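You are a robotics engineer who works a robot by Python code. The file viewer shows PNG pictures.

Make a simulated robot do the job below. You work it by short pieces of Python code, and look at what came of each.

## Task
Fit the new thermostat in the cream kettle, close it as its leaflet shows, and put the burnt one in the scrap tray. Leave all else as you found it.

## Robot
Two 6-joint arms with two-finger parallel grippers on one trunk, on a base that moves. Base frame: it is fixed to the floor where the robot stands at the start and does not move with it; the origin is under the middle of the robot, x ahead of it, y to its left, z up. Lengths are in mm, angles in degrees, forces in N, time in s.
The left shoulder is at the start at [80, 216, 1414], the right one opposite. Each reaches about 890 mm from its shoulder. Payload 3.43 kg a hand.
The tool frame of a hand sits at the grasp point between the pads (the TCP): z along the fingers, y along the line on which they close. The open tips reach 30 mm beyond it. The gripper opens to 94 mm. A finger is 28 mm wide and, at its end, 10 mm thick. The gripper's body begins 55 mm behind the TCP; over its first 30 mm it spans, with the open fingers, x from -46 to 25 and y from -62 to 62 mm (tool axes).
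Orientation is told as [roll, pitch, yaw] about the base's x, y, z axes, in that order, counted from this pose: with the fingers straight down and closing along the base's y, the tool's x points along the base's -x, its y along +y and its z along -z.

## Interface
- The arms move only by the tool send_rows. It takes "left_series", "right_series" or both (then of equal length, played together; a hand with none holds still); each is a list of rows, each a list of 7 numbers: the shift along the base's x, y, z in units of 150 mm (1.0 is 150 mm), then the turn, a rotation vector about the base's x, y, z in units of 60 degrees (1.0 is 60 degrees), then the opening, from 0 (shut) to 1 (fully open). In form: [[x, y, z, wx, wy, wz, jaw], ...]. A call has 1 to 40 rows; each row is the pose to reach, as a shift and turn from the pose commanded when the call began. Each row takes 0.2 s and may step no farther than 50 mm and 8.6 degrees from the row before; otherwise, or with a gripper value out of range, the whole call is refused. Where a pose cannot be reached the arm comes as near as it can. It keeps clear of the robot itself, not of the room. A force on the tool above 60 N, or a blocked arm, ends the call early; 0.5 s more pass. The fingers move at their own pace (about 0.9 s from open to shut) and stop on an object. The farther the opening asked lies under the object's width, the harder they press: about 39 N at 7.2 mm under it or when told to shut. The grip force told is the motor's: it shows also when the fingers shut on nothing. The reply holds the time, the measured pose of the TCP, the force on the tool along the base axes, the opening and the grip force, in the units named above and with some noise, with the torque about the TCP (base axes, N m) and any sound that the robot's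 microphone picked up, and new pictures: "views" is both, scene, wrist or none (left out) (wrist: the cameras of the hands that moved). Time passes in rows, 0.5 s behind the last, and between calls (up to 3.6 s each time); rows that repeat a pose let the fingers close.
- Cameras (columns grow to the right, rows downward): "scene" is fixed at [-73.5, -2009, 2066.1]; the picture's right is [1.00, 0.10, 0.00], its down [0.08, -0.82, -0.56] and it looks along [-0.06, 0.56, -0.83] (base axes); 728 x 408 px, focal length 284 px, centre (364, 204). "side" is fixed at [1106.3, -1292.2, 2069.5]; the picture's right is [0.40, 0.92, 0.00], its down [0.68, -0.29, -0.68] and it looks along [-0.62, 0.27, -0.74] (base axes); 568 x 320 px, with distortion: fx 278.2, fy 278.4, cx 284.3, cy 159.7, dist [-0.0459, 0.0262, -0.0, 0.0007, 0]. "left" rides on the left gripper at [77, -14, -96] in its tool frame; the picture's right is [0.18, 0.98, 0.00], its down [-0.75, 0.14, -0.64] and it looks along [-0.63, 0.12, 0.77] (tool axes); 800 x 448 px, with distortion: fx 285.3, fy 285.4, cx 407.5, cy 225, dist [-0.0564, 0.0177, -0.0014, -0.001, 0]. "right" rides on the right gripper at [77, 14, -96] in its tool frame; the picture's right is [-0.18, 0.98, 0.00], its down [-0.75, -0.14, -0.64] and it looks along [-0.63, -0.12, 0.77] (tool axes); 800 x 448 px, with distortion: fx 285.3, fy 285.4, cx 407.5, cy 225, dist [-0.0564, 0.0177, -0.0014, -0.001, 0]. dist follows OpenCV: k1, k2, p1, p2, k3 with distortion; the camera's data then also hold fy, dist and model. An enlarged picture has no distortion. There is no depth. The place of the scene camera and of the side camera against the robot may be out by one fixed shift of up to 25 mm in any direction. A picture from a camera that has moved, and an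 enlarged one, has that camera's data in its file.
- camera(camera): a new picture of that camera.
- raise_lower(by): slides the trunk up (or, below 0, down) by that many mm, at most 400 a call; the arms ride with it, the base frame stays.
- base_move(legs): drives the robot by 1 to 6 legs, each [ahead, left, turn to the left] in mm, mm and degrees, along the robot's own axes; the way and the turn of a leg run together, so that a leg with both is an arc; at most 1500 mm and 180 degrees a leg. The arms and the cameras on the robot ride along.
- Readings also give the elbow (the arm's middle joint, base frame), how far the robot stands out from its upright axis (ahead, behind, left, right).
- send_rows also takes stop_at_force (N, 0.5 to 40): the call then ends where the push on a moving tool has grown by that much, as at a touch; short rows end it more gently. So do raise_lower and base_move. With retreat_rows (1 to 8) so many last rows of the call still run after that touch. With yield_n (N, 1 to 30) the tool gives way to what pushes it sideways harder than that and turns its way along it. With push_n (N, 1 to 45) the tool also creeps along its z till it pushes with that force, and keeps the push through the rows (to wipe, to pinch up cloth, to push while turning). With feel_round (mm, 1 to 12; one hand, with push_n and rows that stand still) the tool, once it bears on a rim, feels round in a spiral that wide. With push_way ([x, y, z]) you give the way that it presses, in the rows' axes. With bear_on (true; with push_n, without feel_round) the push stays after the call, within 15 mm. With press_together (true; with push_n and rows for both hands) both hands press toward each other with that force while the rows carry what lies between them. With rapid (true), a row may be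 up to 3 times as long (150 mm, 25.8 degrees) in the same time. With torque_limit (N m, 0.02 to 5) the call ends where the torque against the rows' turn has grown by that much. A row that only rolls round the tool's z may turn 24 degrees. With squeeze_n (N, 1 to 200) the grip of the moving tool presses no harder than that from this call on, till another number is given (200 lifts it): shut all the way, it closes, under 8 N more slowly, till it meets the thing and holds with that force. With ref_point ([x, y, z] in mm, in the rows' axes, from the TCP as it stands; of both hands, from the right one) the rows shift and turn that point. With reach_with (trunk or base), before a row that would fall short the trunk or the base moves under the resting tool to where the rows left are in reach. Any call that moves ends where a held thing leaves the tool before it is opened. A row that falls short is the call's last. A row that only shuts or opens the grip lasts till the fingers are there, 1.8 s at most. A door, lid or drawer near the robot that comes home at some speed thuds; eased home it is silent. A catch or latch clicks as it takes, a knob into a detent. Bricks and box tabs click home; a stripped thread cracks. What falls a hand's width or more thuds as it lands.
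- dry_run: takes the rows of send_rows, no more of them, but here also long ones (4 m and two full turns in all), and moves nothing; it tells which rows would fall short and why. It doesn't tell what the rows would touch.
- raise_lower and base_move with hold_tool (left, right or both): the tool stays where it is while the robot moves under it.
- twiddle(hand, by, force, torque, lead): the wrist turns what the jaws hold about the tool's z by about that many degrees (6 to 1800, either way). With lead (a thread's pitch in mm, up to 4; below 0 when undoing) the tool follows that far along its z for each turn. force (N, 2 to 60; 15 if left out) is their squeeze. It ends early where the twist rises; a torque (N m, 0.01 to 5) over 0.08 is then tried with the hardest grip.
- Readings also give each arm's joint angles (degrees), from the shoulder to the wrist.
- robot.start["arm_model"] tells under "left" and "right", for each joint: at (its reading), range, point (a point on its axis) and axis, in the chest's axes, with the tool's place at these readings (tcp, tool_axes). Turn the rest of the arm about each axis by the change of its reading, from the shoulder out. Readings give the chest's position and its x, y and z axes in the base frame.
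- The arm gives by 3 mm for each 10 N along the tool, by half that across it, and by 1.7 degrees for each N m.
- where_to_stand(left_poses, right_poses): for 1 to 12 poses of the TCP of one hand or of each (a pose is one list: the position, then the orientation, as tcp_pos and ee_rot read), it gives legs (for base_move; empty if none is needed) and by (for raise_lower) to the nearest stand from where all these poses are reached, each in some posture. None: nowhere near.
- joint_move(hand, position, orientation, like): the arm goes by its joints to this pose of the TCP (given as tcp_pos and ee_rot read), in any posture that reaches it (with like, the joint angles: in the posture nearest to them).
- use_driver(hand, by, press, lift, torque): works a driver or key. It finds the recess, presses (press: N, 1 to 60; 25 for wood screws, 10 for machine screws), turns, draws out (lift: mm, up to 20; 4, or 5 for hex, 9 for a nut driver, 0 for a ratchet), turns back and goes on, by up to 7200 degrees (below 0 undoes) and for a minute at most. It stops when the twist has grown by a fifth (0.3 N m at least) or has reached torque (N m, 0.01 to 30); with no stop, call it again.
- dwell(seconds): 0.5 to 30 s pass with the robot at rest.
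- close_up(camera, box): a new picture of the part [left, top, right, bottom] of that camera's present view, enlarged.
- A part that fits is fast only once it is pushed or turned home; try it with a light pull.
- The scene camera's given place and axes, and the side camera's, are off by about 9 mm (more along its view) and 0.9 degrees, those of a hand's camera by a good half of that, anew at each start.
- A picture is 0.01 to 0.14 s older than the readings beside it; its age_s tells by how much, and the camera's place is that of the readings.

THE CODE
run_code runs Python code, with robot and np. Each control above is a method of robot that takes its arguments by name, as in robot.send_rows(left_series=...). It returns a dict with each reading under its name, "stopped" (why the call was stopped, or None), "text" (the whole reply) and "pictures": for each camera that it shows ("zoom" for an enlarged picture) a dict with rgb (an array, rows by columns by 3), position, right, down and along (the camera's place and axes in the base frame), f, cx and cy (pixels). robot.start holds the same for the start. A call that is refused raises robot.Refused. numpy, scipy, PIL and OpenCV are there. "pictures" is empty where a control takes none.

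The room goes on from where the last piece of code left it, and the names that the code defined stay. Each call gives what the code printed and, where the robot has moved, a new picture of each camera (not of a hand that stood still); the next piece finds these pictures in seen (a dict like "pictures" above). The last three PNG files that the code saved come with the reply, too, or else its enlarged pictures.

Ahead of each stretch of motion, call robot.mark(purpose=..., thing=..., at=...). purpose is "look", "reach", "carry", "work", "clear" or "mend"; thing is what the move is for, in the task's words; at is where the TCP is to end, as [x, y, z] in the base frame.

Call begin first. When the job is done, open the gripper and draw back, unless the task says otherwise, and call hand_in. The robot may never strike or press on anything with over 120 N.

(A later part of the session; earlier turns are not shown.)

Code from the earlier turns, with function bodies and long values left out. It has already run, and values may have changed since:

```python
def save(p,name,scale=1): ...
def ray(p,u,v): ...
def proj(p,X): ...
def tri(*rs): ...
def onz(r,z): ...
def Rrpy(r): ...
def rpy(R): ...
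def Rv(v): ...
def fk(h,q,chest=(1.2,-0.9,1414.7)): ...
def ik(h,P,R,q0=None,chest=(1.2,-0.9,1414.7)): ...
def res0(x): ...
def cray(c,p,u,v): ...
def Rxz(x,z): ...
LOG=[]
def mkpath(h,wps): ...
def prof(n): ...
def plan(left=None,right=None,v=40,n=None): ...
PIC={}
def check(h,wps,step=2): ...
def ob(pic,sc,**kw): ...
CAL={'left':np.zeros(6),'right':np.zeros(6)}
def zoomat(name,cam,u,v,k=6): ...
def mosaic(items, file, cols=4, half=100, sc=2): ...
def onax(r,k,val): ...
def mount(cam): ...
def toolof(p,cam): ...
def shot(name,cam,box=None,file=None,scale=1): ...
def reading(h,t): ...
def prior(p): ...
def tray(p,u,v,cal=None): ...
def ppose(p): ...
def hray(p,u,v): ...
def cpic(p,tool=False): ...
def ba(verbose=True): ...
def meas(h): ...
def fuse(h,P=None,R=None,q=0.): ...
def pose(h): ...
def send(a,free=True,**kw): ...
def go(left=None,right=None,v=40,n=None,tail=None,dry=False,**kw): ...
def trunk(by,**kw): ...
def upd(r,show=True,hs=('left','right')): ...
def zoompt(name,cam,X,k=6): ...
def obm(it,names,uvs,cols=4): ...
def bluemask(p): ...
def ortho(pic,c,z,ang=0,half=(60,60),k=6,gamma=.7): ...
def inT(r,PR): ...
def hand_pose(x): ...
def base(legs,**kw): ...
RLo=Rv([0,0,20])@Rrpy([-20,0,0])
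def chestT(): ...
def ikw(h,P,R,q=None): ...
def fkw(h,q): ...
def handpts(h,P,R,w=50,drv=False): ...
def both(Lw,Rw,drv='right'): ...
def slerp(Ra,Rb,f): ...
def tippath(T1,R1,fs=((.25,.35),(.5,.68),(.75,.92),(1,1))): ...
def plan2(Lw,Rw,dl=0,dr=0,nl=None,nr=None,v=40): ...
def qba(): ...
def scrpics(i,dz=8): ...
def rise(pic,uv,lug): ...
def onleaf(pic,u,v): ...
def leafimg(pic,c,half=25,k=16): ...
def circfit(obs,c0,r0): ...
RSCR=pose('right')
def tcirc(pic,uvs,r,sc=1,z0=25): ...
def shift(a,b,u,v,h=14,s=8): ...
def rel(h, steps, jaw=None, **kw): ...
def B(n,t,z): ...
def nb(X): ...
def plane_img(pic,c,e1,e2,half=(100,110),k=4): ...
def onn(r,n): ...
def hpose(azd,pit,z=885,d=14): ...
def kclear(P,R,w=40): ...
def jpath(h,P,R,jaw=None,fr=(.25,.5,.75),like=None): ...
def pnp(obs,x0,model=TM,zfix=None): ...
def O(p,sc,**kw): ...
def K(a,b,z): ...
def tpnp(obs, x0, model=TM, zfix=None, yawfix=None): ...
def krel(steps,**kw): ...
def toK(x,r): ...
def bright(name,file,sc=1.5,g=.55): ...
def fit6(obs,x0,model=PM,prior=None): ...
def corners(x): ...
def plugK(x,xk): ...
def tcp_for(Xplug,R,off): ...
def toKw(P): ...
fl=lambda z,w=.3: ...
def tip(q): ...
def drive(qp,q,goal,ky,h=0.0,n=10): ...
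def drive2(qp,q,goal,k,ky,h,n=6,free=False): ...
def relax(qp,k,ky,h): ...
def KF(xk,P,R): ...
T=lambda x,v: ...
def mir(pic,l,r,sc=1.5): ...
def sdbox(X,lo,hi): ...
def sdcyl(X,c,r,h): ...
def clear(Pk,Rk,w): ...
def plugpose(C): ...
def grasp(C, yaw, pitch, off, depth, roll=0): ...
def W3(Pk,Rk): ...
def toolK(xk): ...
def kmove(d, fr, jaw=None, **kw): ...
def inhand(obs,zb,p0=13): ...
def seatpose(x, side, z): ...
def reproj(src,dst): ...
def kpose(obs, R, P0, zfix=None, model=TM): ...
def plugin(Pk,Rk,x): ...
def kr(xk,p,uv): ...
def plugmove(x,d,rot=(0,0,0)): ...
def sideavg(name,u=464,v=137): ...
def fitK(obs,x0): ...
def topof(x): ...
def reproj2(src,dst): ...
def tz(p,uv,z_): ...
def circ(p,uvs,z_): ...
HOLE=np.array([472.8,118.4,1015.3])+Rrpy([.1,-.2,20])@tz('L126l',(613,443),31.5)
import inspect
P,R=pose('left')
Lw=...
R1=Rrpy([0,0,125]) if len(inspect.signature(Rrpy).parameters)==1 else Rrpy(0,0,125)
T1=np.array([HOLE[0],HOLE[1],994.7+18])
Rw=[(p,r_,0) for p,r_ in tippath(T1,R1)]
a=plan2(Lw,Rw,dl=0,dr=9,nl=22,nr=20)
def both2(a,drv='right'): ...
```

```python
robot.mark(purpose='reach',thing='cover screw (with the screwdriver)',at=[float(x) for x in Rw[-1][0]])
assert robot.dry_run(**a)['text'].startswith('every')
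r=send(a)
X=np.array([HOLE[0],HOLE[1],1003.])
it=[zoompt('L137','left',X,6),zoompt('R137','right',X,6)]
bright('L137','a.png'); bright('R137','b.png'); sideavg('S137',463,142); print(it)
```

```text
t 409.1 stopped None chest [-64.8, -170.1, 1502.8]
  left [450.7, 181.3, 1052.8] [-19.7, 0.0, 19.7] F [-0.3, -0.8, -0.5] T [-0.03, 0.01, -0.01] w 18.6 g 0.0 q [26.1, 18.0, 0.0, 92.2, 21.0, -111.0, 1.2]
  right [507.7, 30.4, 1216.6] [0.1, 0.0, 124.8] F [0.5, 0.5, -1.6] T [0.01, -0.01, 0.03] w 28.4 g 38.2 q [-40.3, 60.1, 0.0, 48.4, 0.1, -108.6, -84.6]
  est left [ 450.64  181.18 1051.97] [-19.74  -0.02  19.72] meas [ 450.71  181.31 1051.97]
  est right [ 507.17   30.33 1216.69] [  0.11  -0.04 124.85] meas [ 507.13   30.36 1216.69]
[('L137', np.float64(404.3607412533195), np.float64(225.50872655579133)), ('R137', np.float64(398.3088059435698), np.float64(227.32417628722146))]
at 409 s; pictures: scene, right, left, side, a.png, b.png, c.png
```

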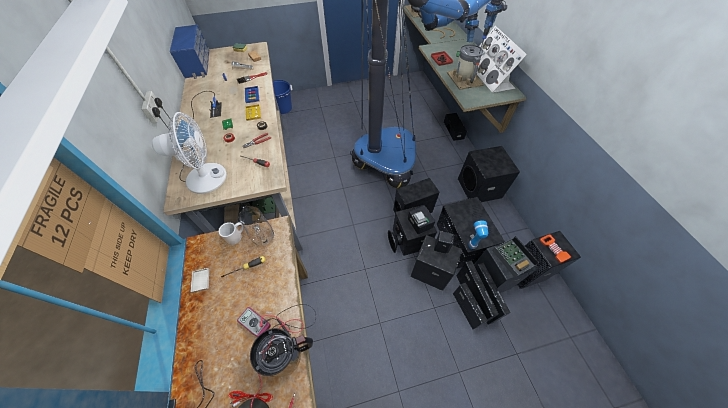

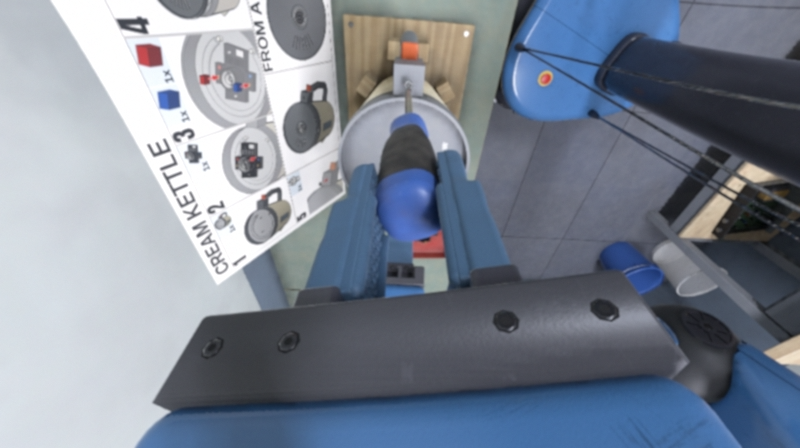

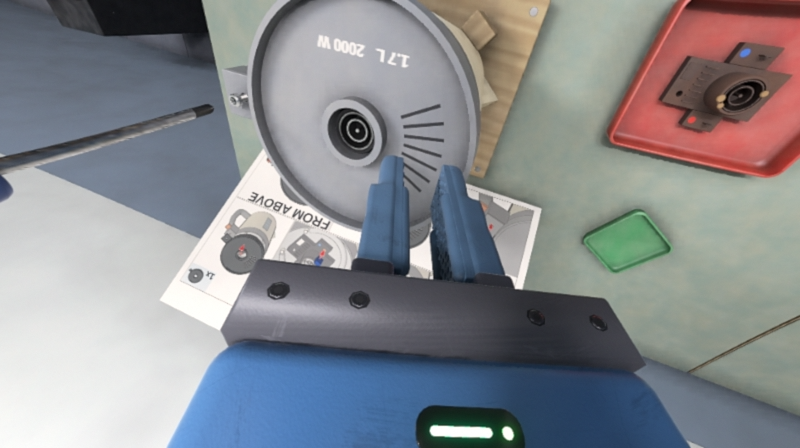

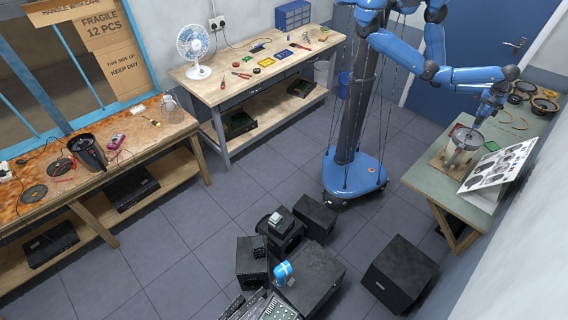

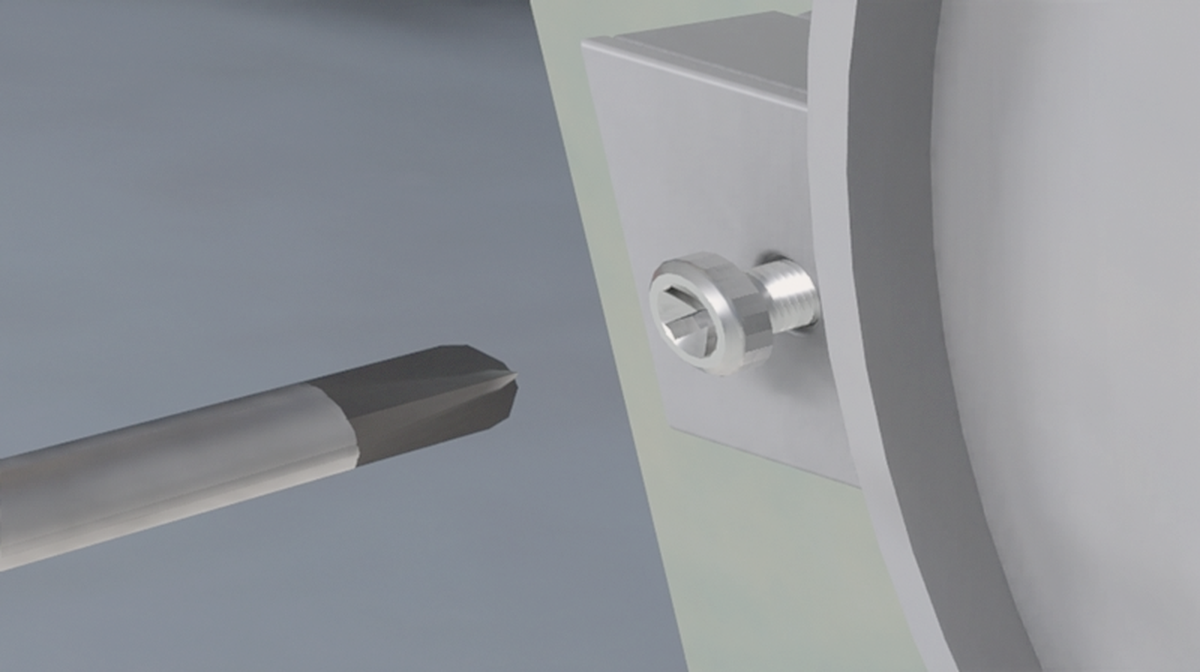

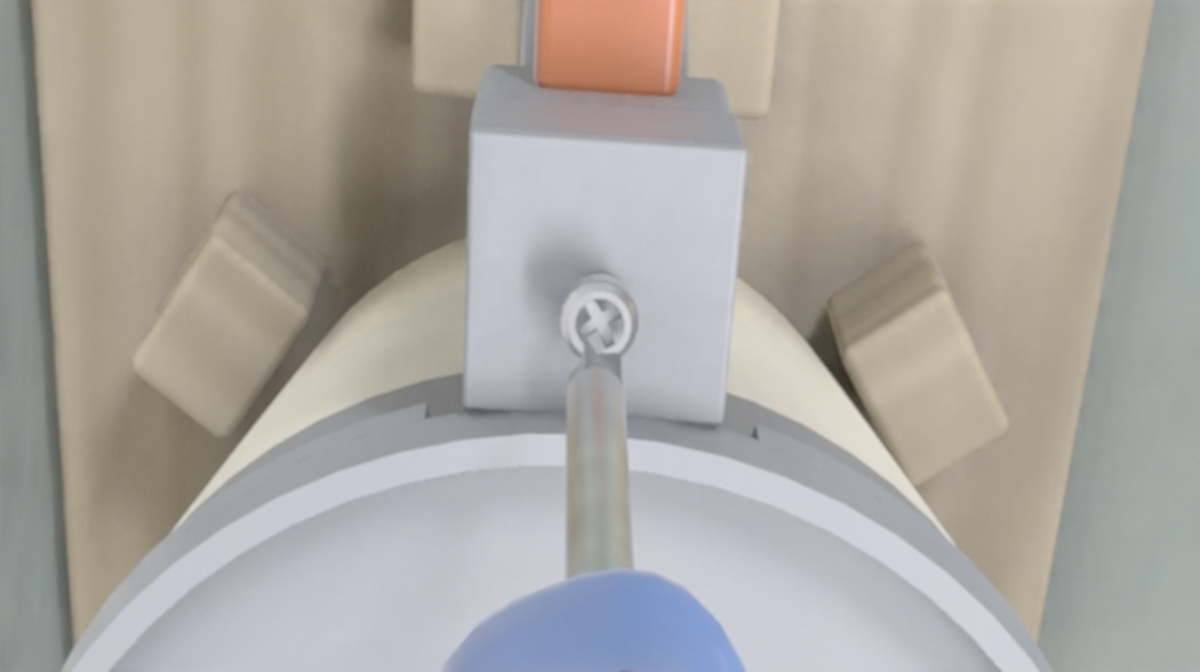

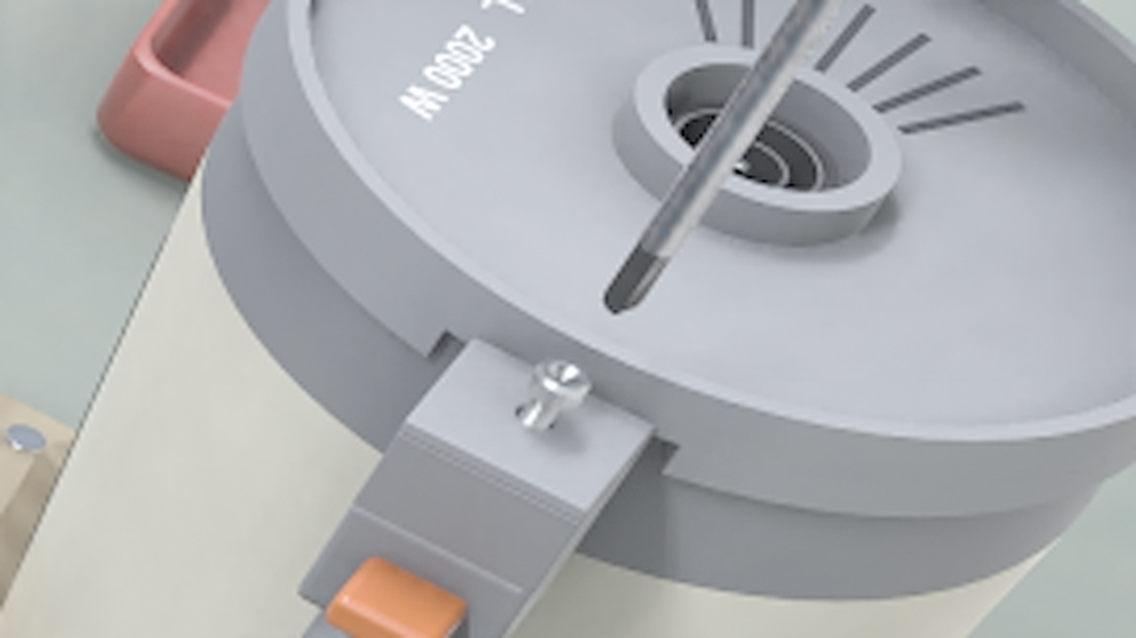

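```python
from scipy.optimize import least_squares
H0=np.array([HOLE[0],HOLE[1],994.7])
def reloff(obs,H0=H0):
    def f(d): return np.concatenate([(proj(cpic(n),H0+d)[0]-proj(cpic(n),H0)[0]-(np.array(t)-np.array(h))/s)*w for n,t,h,s,w in obs])
    o=least_squares(f,[0,0,10.]); return o.x,o.fun
print(reloff([('L137',(515,383),(686,321),1.5,1),('R137',(602,350),(599,322),1.5,.5),('S137',(613,310),(565,374),2,1.5)]))
print(reloff([('L137',(515,383),(686,321),1.5,1),('S137',(613,310),(565,374),2,1.5)]))
# screw lean: hole centre vs head
print(reloff([('L137',(786,293),(686,321),1.5,1),('R137',(600,296),(599,322),1.5,.5),('S137',(537,416),(565,374),2,1.5)]))
```

```text
Traceback (most recent call last):
  File "code183", line 6, in <module>
    print(reloff([('L137',(515,383),(686,321),1.5,1),('R137',(602,350),(599,322),1.5,.5),('S137',(613,310),(565,374),2,1.5)]))
          ~~~~~~^^^^^^^^^^^^^^^^^^^^^^^^^^^^^^^^^^^^^^^^^^^^^^^^^^^^^^^^^^^^^^^^^^^^^^^^^^^^^^^^^^^^^^^^^^^^^^^^^^^^^^^^^^^^^
  File "code183", line 5, in reloff
    o=least_squares(f,[0,0,10.]); return o.x,o.fun
  File "code183", line 4, in f
    def f(d): return np.concatenate([(proj(cpic(n),H0+d)[0]-proj(cpic(n),H0)[0]-(np.array(t)-np.array(h))/s)*w for n,t,h,s,w in obs])
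                                           ~~~~^^^
  File "code17", line 23, in cpic
    c=CAL[p['cam']]; P,R=(np.zeros(3),np.eye(3)) if tool else ppose(p); Q=R@Rv(c[3:])@p['R'].T; q=dict(p); q['position']=P+R@(p['R'].T@(p['position']-p['P'])+c[:3])
      ~~~^^^^^^^^^^
KeyError: 'side'
at 409 s; pictures: none, as the robot has not moved
```

```python
def cp(n): return cpic(n) if PIC[n]['cam'] in CAL else PIC[n]
def reloff(obs,H0=H0):
    def f(d): return np.concatenate([(proj(cp(n),H0+d)[0]-proj(cp(n),H0)[0]-(np.array(t)-np.array(h))/s)*w for n,t,h,s,w in obs])
    o=least_squares(f,[0,0,10.]); return o.x,o.fun
print(reloff([('L137',(515,383),(686,321),1.5,1),('R137',(602,350),(599,322),1.5,.5),('S137',(613,310),(565,374),2,1.5)]))
print(reloff([('L137',(515,383),(686,321),1.5,1),('S137',(613,310),(565,374),2,1.5)]))
print(reloff([('L137',(786,293),(686,321),1.5,1),('R137',(600,296),(599,322),1.5,.5),('S137',(537,416),(565,374),2,1.5)]))
```

```text
(array([ 1.1 ,  0.05, 16.6 ]), array([-0.48, -1.93, -3.76,  2.42,  1.08,  1.25]))
(array([ 1.05,  0.25, 16.73]), array([ 0.02, -1.  ,  1.8 ,  0.48]))
(array([ -0.04,  -0.05, -10.76]), array([-0.17,  0.13, -0.36,  0.71, -0.52,  0.24]))
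at 409 s; pictures: none, as the robot has not moved
```

```python
r=rel('right',[(-.4,0,-3),(-.9,-.1,-7.5),(-1.1,-.1,-10.5),(-1.1,-.1,-11.5)])
it=[zoompt('L138','left',X,6),zoompt('R138','right',X,6)]
bright('L138','a.png'); sideavg('S138',463,142)
zoomat('Rleaf','right',300,190,5); save(PIC['Rleaf'],'b.png',1.5)
```

```text
t 410.2 stopped None chest [-64.6, -169.9, 1502.8]
  right [507.2, 30.2, 1204.9] [0.1, -0.1, 124.8] F [-0.5, -0.7, -0.8] T [0.02, -0.01, 0.01] w 28.4 g 38.8 q [-40.3, 59.2, 0.0, 48.2, 0.1, -107.5, -84.6]
  est right [ 506.5    30.22 1205.02] [  0.1   -0.08 124.84] meas [ 506.95   30.2  1204.85]
at 410 s; pictures: scene, right, side, a.png, c.png, b.png
```

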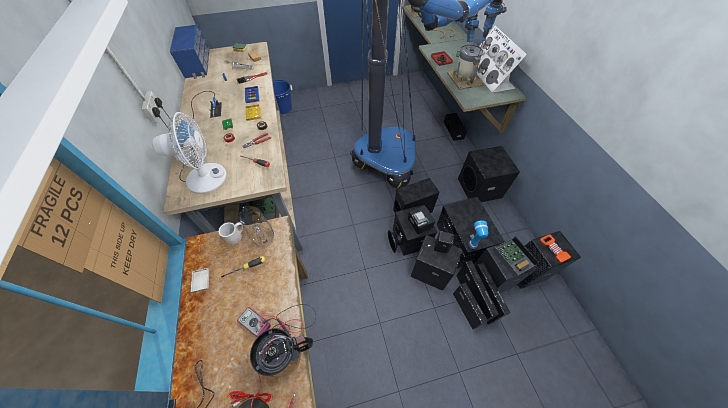

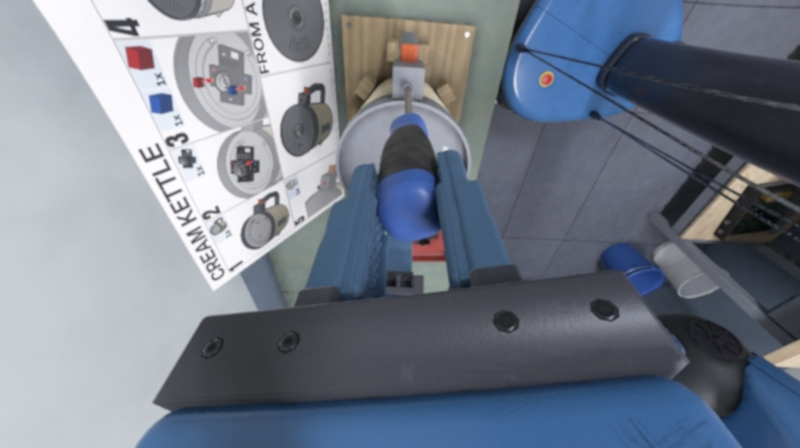

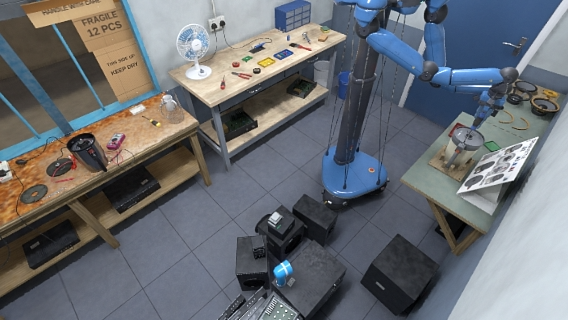

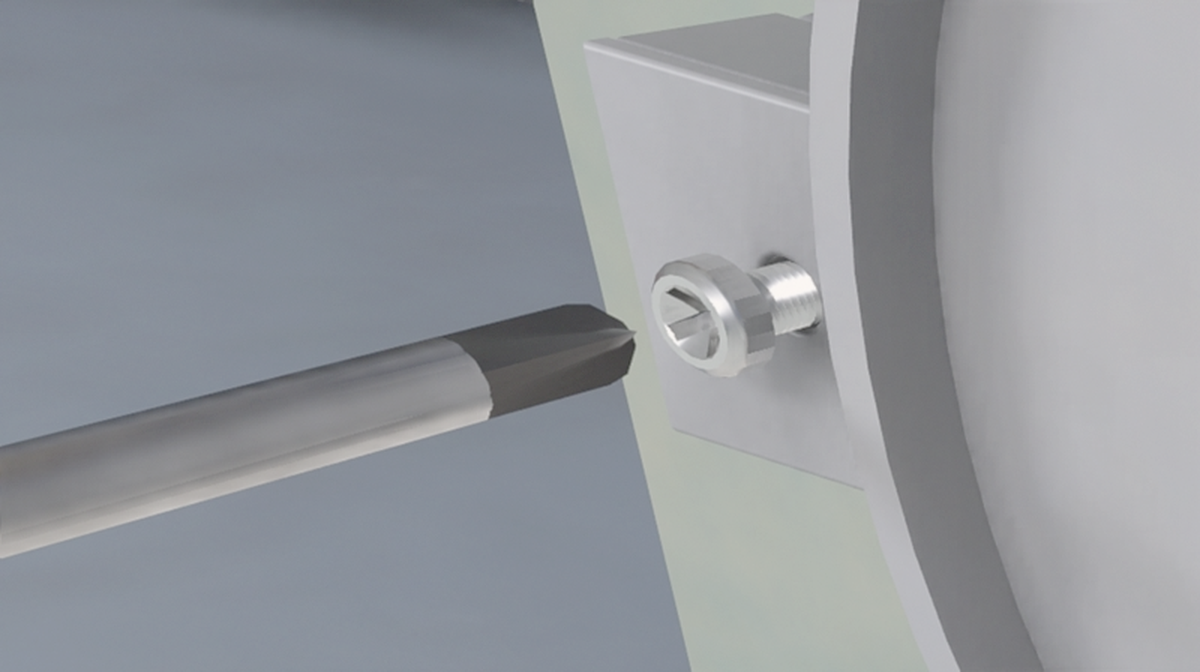

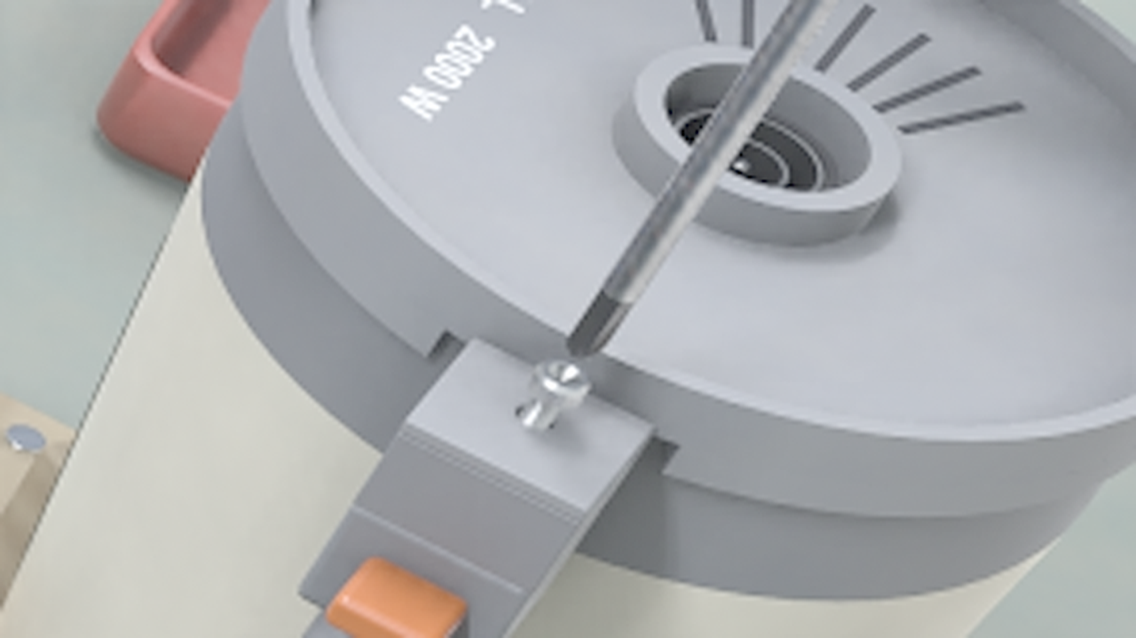

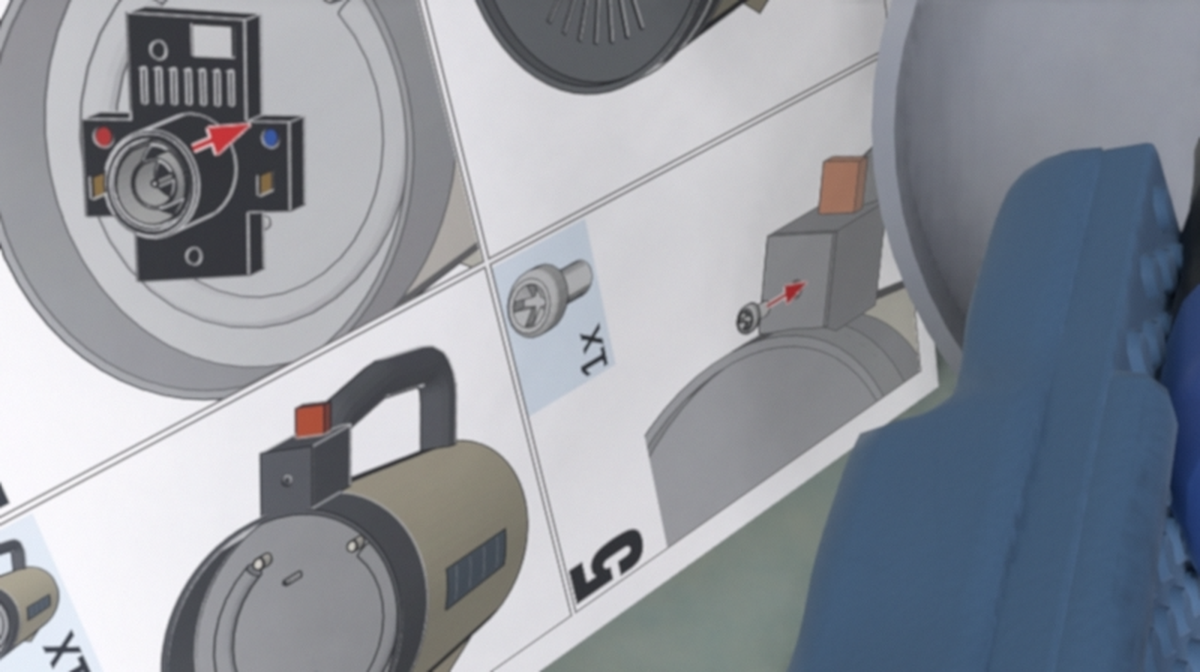

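```python
print(reloff([('L138',(633,341),(688,322),1.5,1),('S138',(578,355),(565,374),2,1.5)]))
robot.mark(purpose='work',thing='cover screw',at=[506.5,30.2,1191])
r=robot.use_driver(hand='right',by=2000,press=10,lift=4); upd(r); fuse('right')
print(r['text'][:600]); print([(k,v) for k,v in r.items() if not k.startswith(('left','right','chest','robot','trunk','stands','text','pictures'))])
zoompt('L139','left',X,6); bright('L139','a.png'); sideavg('S139',463,142)
```

```text
(array([ 0.53, -0.27,  5.23]), array([ 0.02, -0.92,  1.6 ,  0.46]))
t 463.8 stopped None chest [-64.4, -169.9, 1502.8]
  left [450.8, 181.7, 1053.1] [-19.7, 0.0, 19.7] F [-1.0, 0.2, -0.9] T [-0.01, 0.0, 0.05] w 18.6 g 0.1 q [26.2, 18.0, 0.0, 92.3, 21.1, -111.1, 1.2]
  right [506.3, 31.2, 1196.6] [0.1, 0.2, -94.2] F [-1.3, 0.6, -0.6] T [0.02, 0.02, -0.01] w 28.4 g 39.3 q [-40.3, 58.6, 0.0, 48.3, 0.2, -106.8, 134.6]
  * turned: 493.0
time: 463.8
left_tcp_pos: [450.8, 181.7, 1053.1]
left_ee_rot: [-19.7, 0.0, 19.7]
left_contact_force: [-1.0, 0.2, -0.9]
left_torque: [-0.01, 0.0, 0.05]
left_width: 18.6
left_grip_force: 0.1
left_joint angles: [26.2, 18.0, 0.0, 92.3, 21.1, -111.1, 1.2]
left_elbow: [147.8, 107.1, 1171.1]
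right_tcp_pos: [506.3, 31.2, 1196.6]
right_ee_rot: [0.1, 0.2, -94.2]
right_contact_force: [-1.3, 0.6, -0.6]
right_torque: [0.02, 0.02, -0.01]
right_width: 28.4
right_grip_force: 39.3
right_joint angles: [-40.3, 58.6, 0.0, 48.3, 0.2, -106.8, 134.6]
right_elbow: [265.9, -172.4, 1348.7]
trunk travel left (down, up):
[('stopped', None), ('time', 463.8), ('turned', 493.0)]
at 464 s; pictures: scene, right, side, a.png, c.png
```

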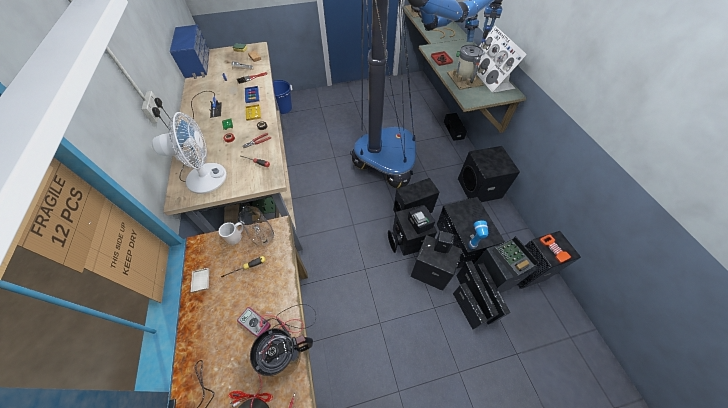

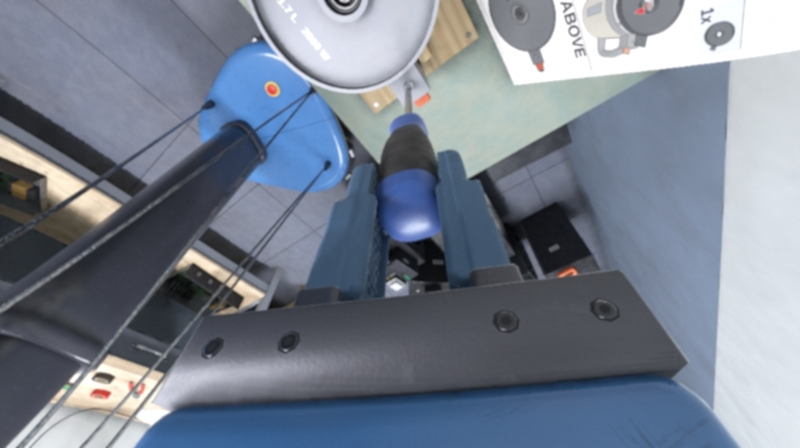

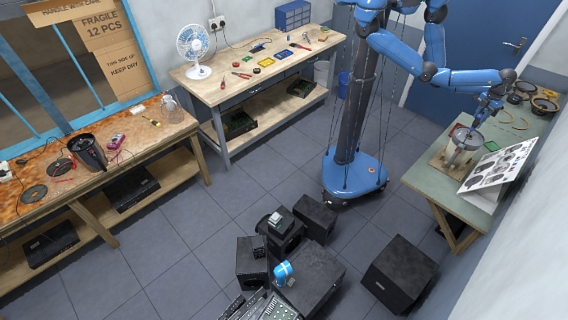

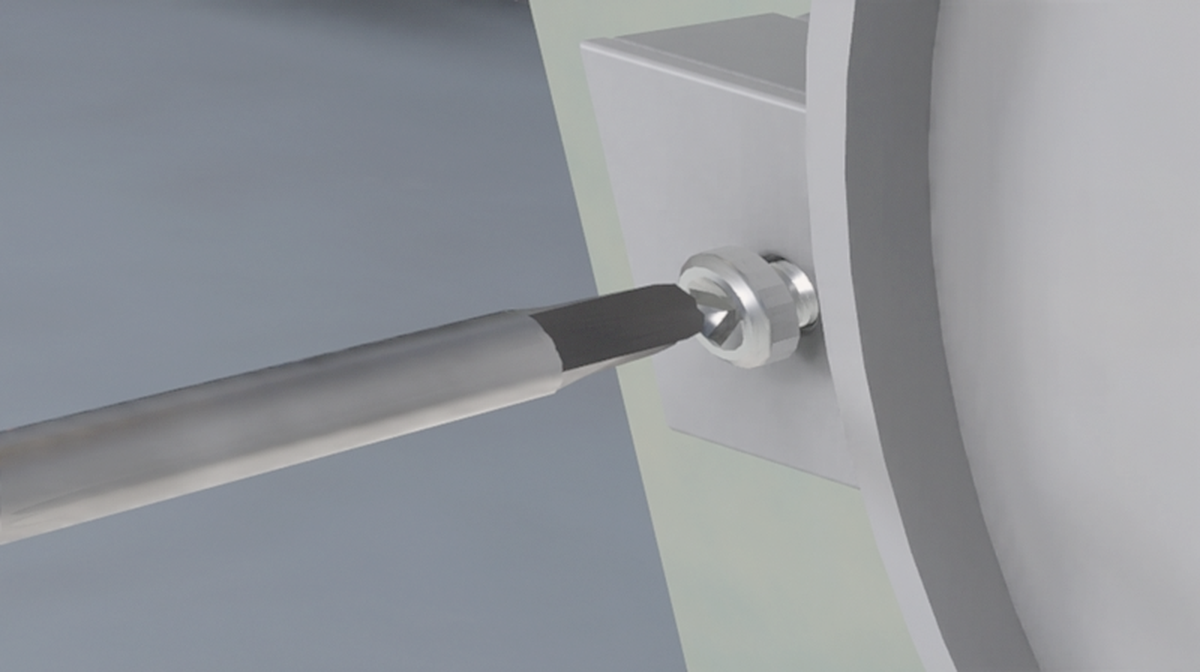

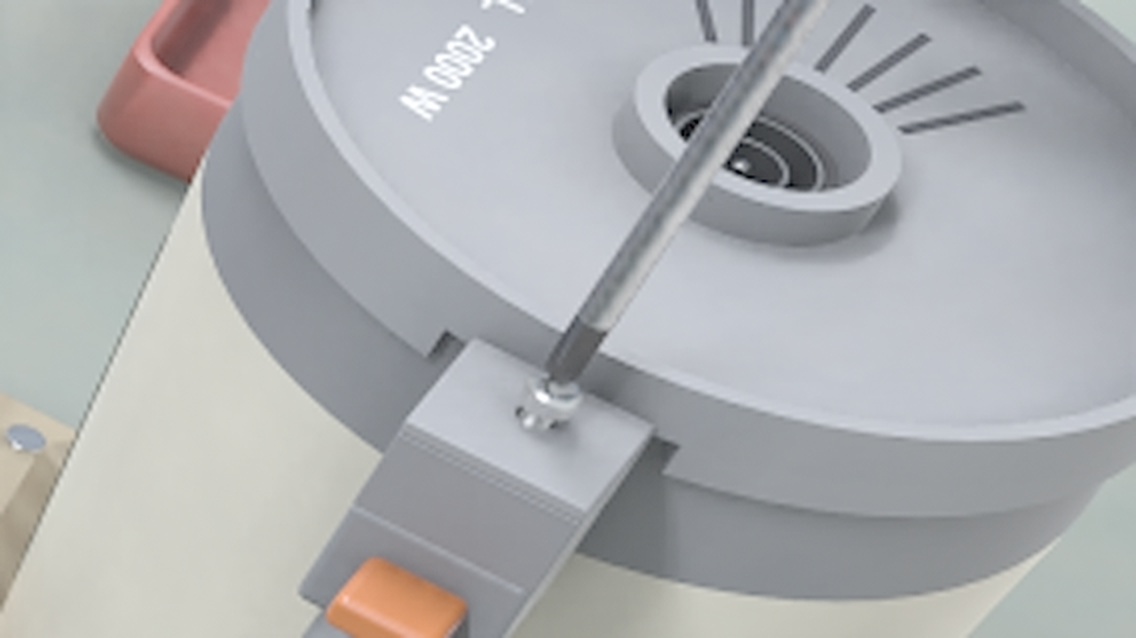

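```python
r=robot.use_driver(hand='right',by=1500,press=10,lift=4); upd(r); fuse('right')
print([(k,v) for k,v in r.items() if not k.startswith(('left','right','chest','robot','trunk','stands','text','pictures'))])
zoompt('L140','left',X,6); bright('L140','a.png'); sideavg('S140',463,142)
```

```text
t 515.7 stopped the twist has grown chest [-64.5, -169.7, 1502.7]
  left [450.7, 181.8, 1053.0] [-19.7, 0.0, 19.7] F [-0.1, 0.6, 0.5] T [-0.04, 0.01, 0.0] w 18.6 g 0.1 q [26.2, 18.0, 0.0, 92.3, 21.1, -111.1, 1.2]
  right [506.4, 32.4, 1189.4] [0.0, -0.3, 35.2] F [-0.3, 0.9, 0.3] T [0.16, 0.03, 0.06] w 28.9 g 39.4 q [-40.5, 58.5, 0.0, 47.0, 0.0, -105.2, 5.1]
  * turned: 783.0
[('stopped', 'the twist has grown'), ('time', 515.7), ('turned', 783.0)]
at 516 s; pictures: scene, right, side, a.png, c.png
```

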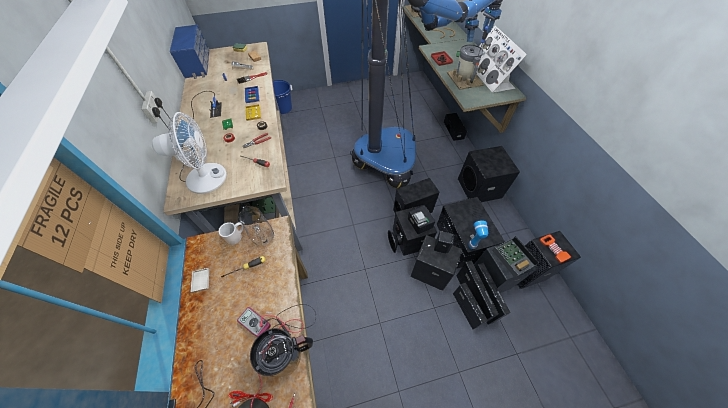

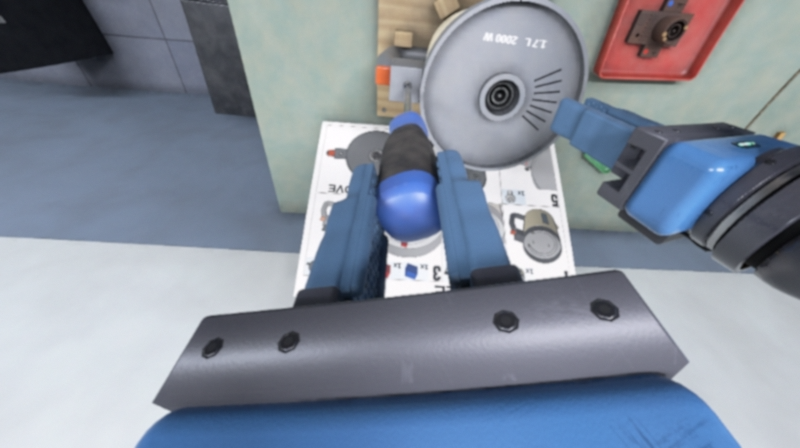

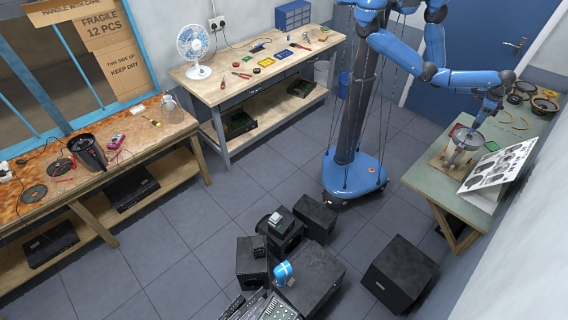

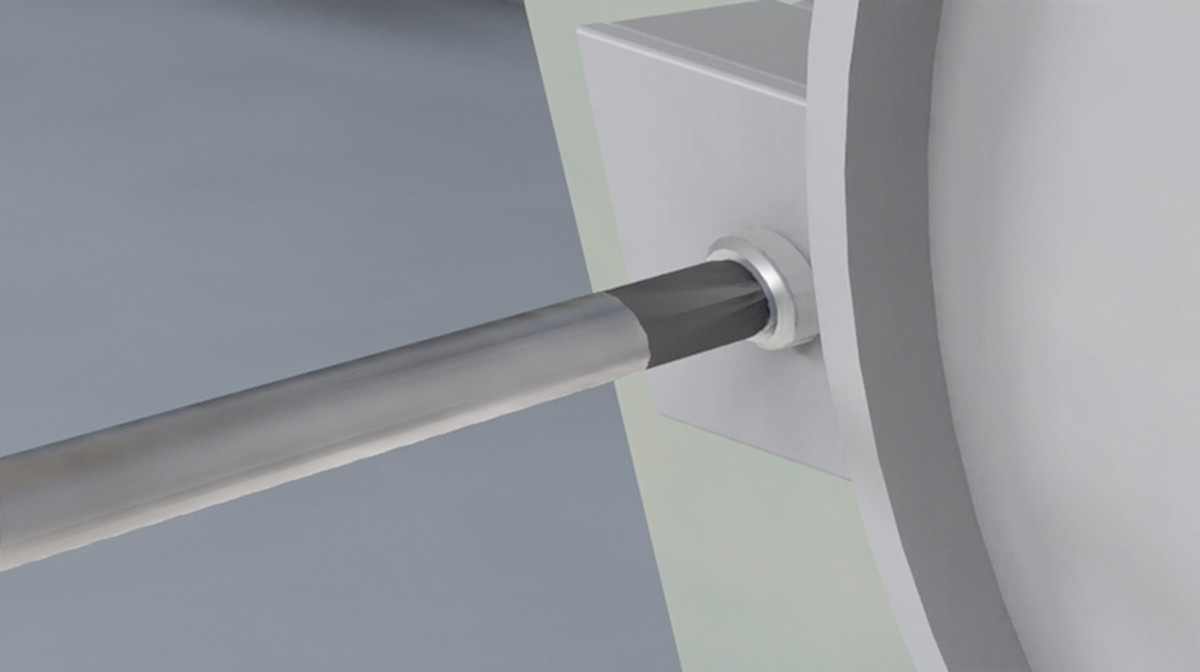

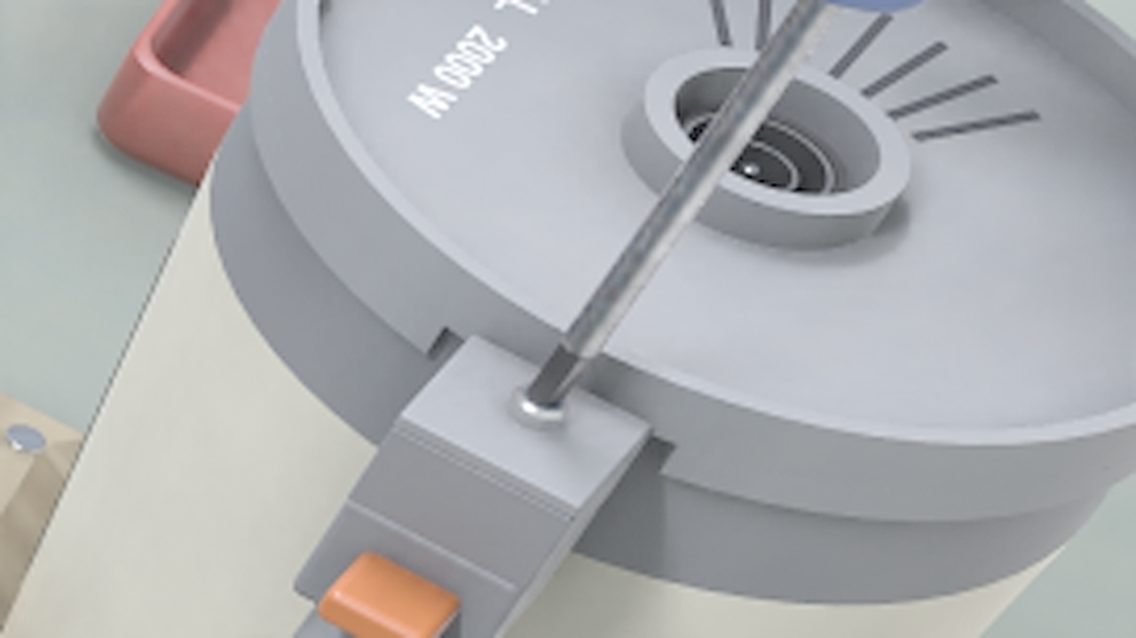

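```python
print(r['text'][-600:])
for n,p in PIC.items():
    if 30<p.get('t',0)<160: print(n,p['cam'],p['t'],round(p['f']),p['P'].round(1),rpy(p['R']).round(1))
print([n for n,p in PIC.items() if p.get('cam')=='side'][:30])
```

```text
: [145.7, 111.8, 1169.2]
right_tcp_pos: [506.4, 32.4, 1189.4]
right_ee_rot: [0.0, -0.3, 35.2]
right_contact_force: [-0.3, 0.9, 0.3]
right_torque: [0.16, 0.03, 0.06]
right_width: 28.9
right_grip_force: 39.4
right_joint angles: [-40.5, 58.5, 0.0, 47.0, 0.0, -105.2, 5.1]
right_elbow: [263.1, -174.1, 1345.3]
trunk travel left (down, up): [-835.0, 5.0]
robot x, y, heading: [-65.9, -172.1, 0.2]
stands out: [624.0, 396.0, 476.0, 339.0]
chest position: [-64.5, -169.7, 1502.7]
chest axes: [[1.0, -0.0016, -0.0004], [0.0016, 1.0, -0.0003], [0.0004, 0.0003, 1.0]]
turned: 783.0
stopped: the twist has grown
L12 left 34.4 285 [ 448.4  176.1 1050.2] [-20.    0.2  19.9]
R12 right 34.4 285 [ 503.7   24.5 1202.3] [ 0.3 -0.1 40. ]
L12s left 34.4 1602 [ 448.4  176.1 1050.2] [-20.    0.2  19.9]
R12s right 34.4 1666 [ 503.7   24.5 1202.3] [ 0.3 -0.1 40. ]
L12blue left 34.4 1574 [ 448.4  176.1 1050.2] [-20.    0.2  19.9]
L12pin left 34.4 1597 [ 448.4  176.1 1050.2] [-20.    0.2  19.9]
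L12sFL left 34.4 1562 [ 448.4  176.1 1050.2] [-20.    0.2  19.9]
R12blue right 34.4 1575 [ 503.7   24.5 1202.3] [ 0.3 -0.1 40. ]
R12pin right 34.4 1580 [ 503.7   24.5 1202.3] [ 0.3 -0.1 40. ]
R12h1 right 34.4 1590 [ 503.7   24.5 1202.3] [ 0.3 -0.1 40. ]
L12i left 34.4 1680 [ 448.4  176.1 1050.2] [-20.    0.2  19.9]
R12i right 34.4 1664 [ 503.7   24.5 1202.3] [ 0.3 -0.1 40. ]
L12c left 34.4 475 [ 448.4  176.1 1050.2] [-20.    0.2  19.9]
R12c right 34.4 642 [ 503.7   24.5 1202.3] [ 0.3 -0.1 40. ]
L12h left 34.4 1385 [ 448.4  176.1 1050.2] [-20.    0.2  19.9]
R12h right 34.4 1639 [ 503.7   24.5 1202.3] [ 0.3 -0.1 40. ]
L13s left 35.3 1622 [ 448.7  176.3 1050.1] [-20.    0.1  19.9]
R13s right 35.3 1642 [ 508.7   26.7 1197.3] [ 0.2 -0.  40. ]
L14s left 89.1 1623 [ 449.   176.  1050.6] [-20.    0.1  19.9]
R14s right 89.1 1666 [ 507.3   29.7 1196.7] [ -0.1   0.7 163.5]
L15s left 138.7 1612 [ 449.4  175.5 1049.6] [-19.9   0.1  19.9]
R15s right 138.7 1644 [ 508.4   27.3 1200. ] [ -0.4   0.3 143.6]
R15l right 138.7 1644 [ 508.4   27.3 1200. ] [ -0.4   0.3 143.6]
L16s left 158.9 1604 [ 449.2  175.5 1049.6] [-19.9   0.1  19.9]
R16s right 158.9 1642 [ 507.4   29.5 1200.4] [ -0.2   0.6 135.6]
['sd1', 'sd8', 'sd9', 'S15s', 'S16s', 'S19', 'S24', 'S25', 'S32', 'S33', 'S34', 'S36', 'S39', 'S40', 'S41', 'S43', 'S47', 'S63', 'S64', 'S65', 'S66', 'S69', 'S70', 'S71', 'S73', 'S76', 'S78', 'S81', 'S82', 'S83']
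at 516 s; pictures: none, as the robot has not moved
```

```python
bright('L12s','a.png'); bright('L13s','b.png'); bright('L140','c.png'); print(PIC['L140']['f'])
```

```text
1600.4
at 516 s; pictures: a.png, b.png, c.png
```

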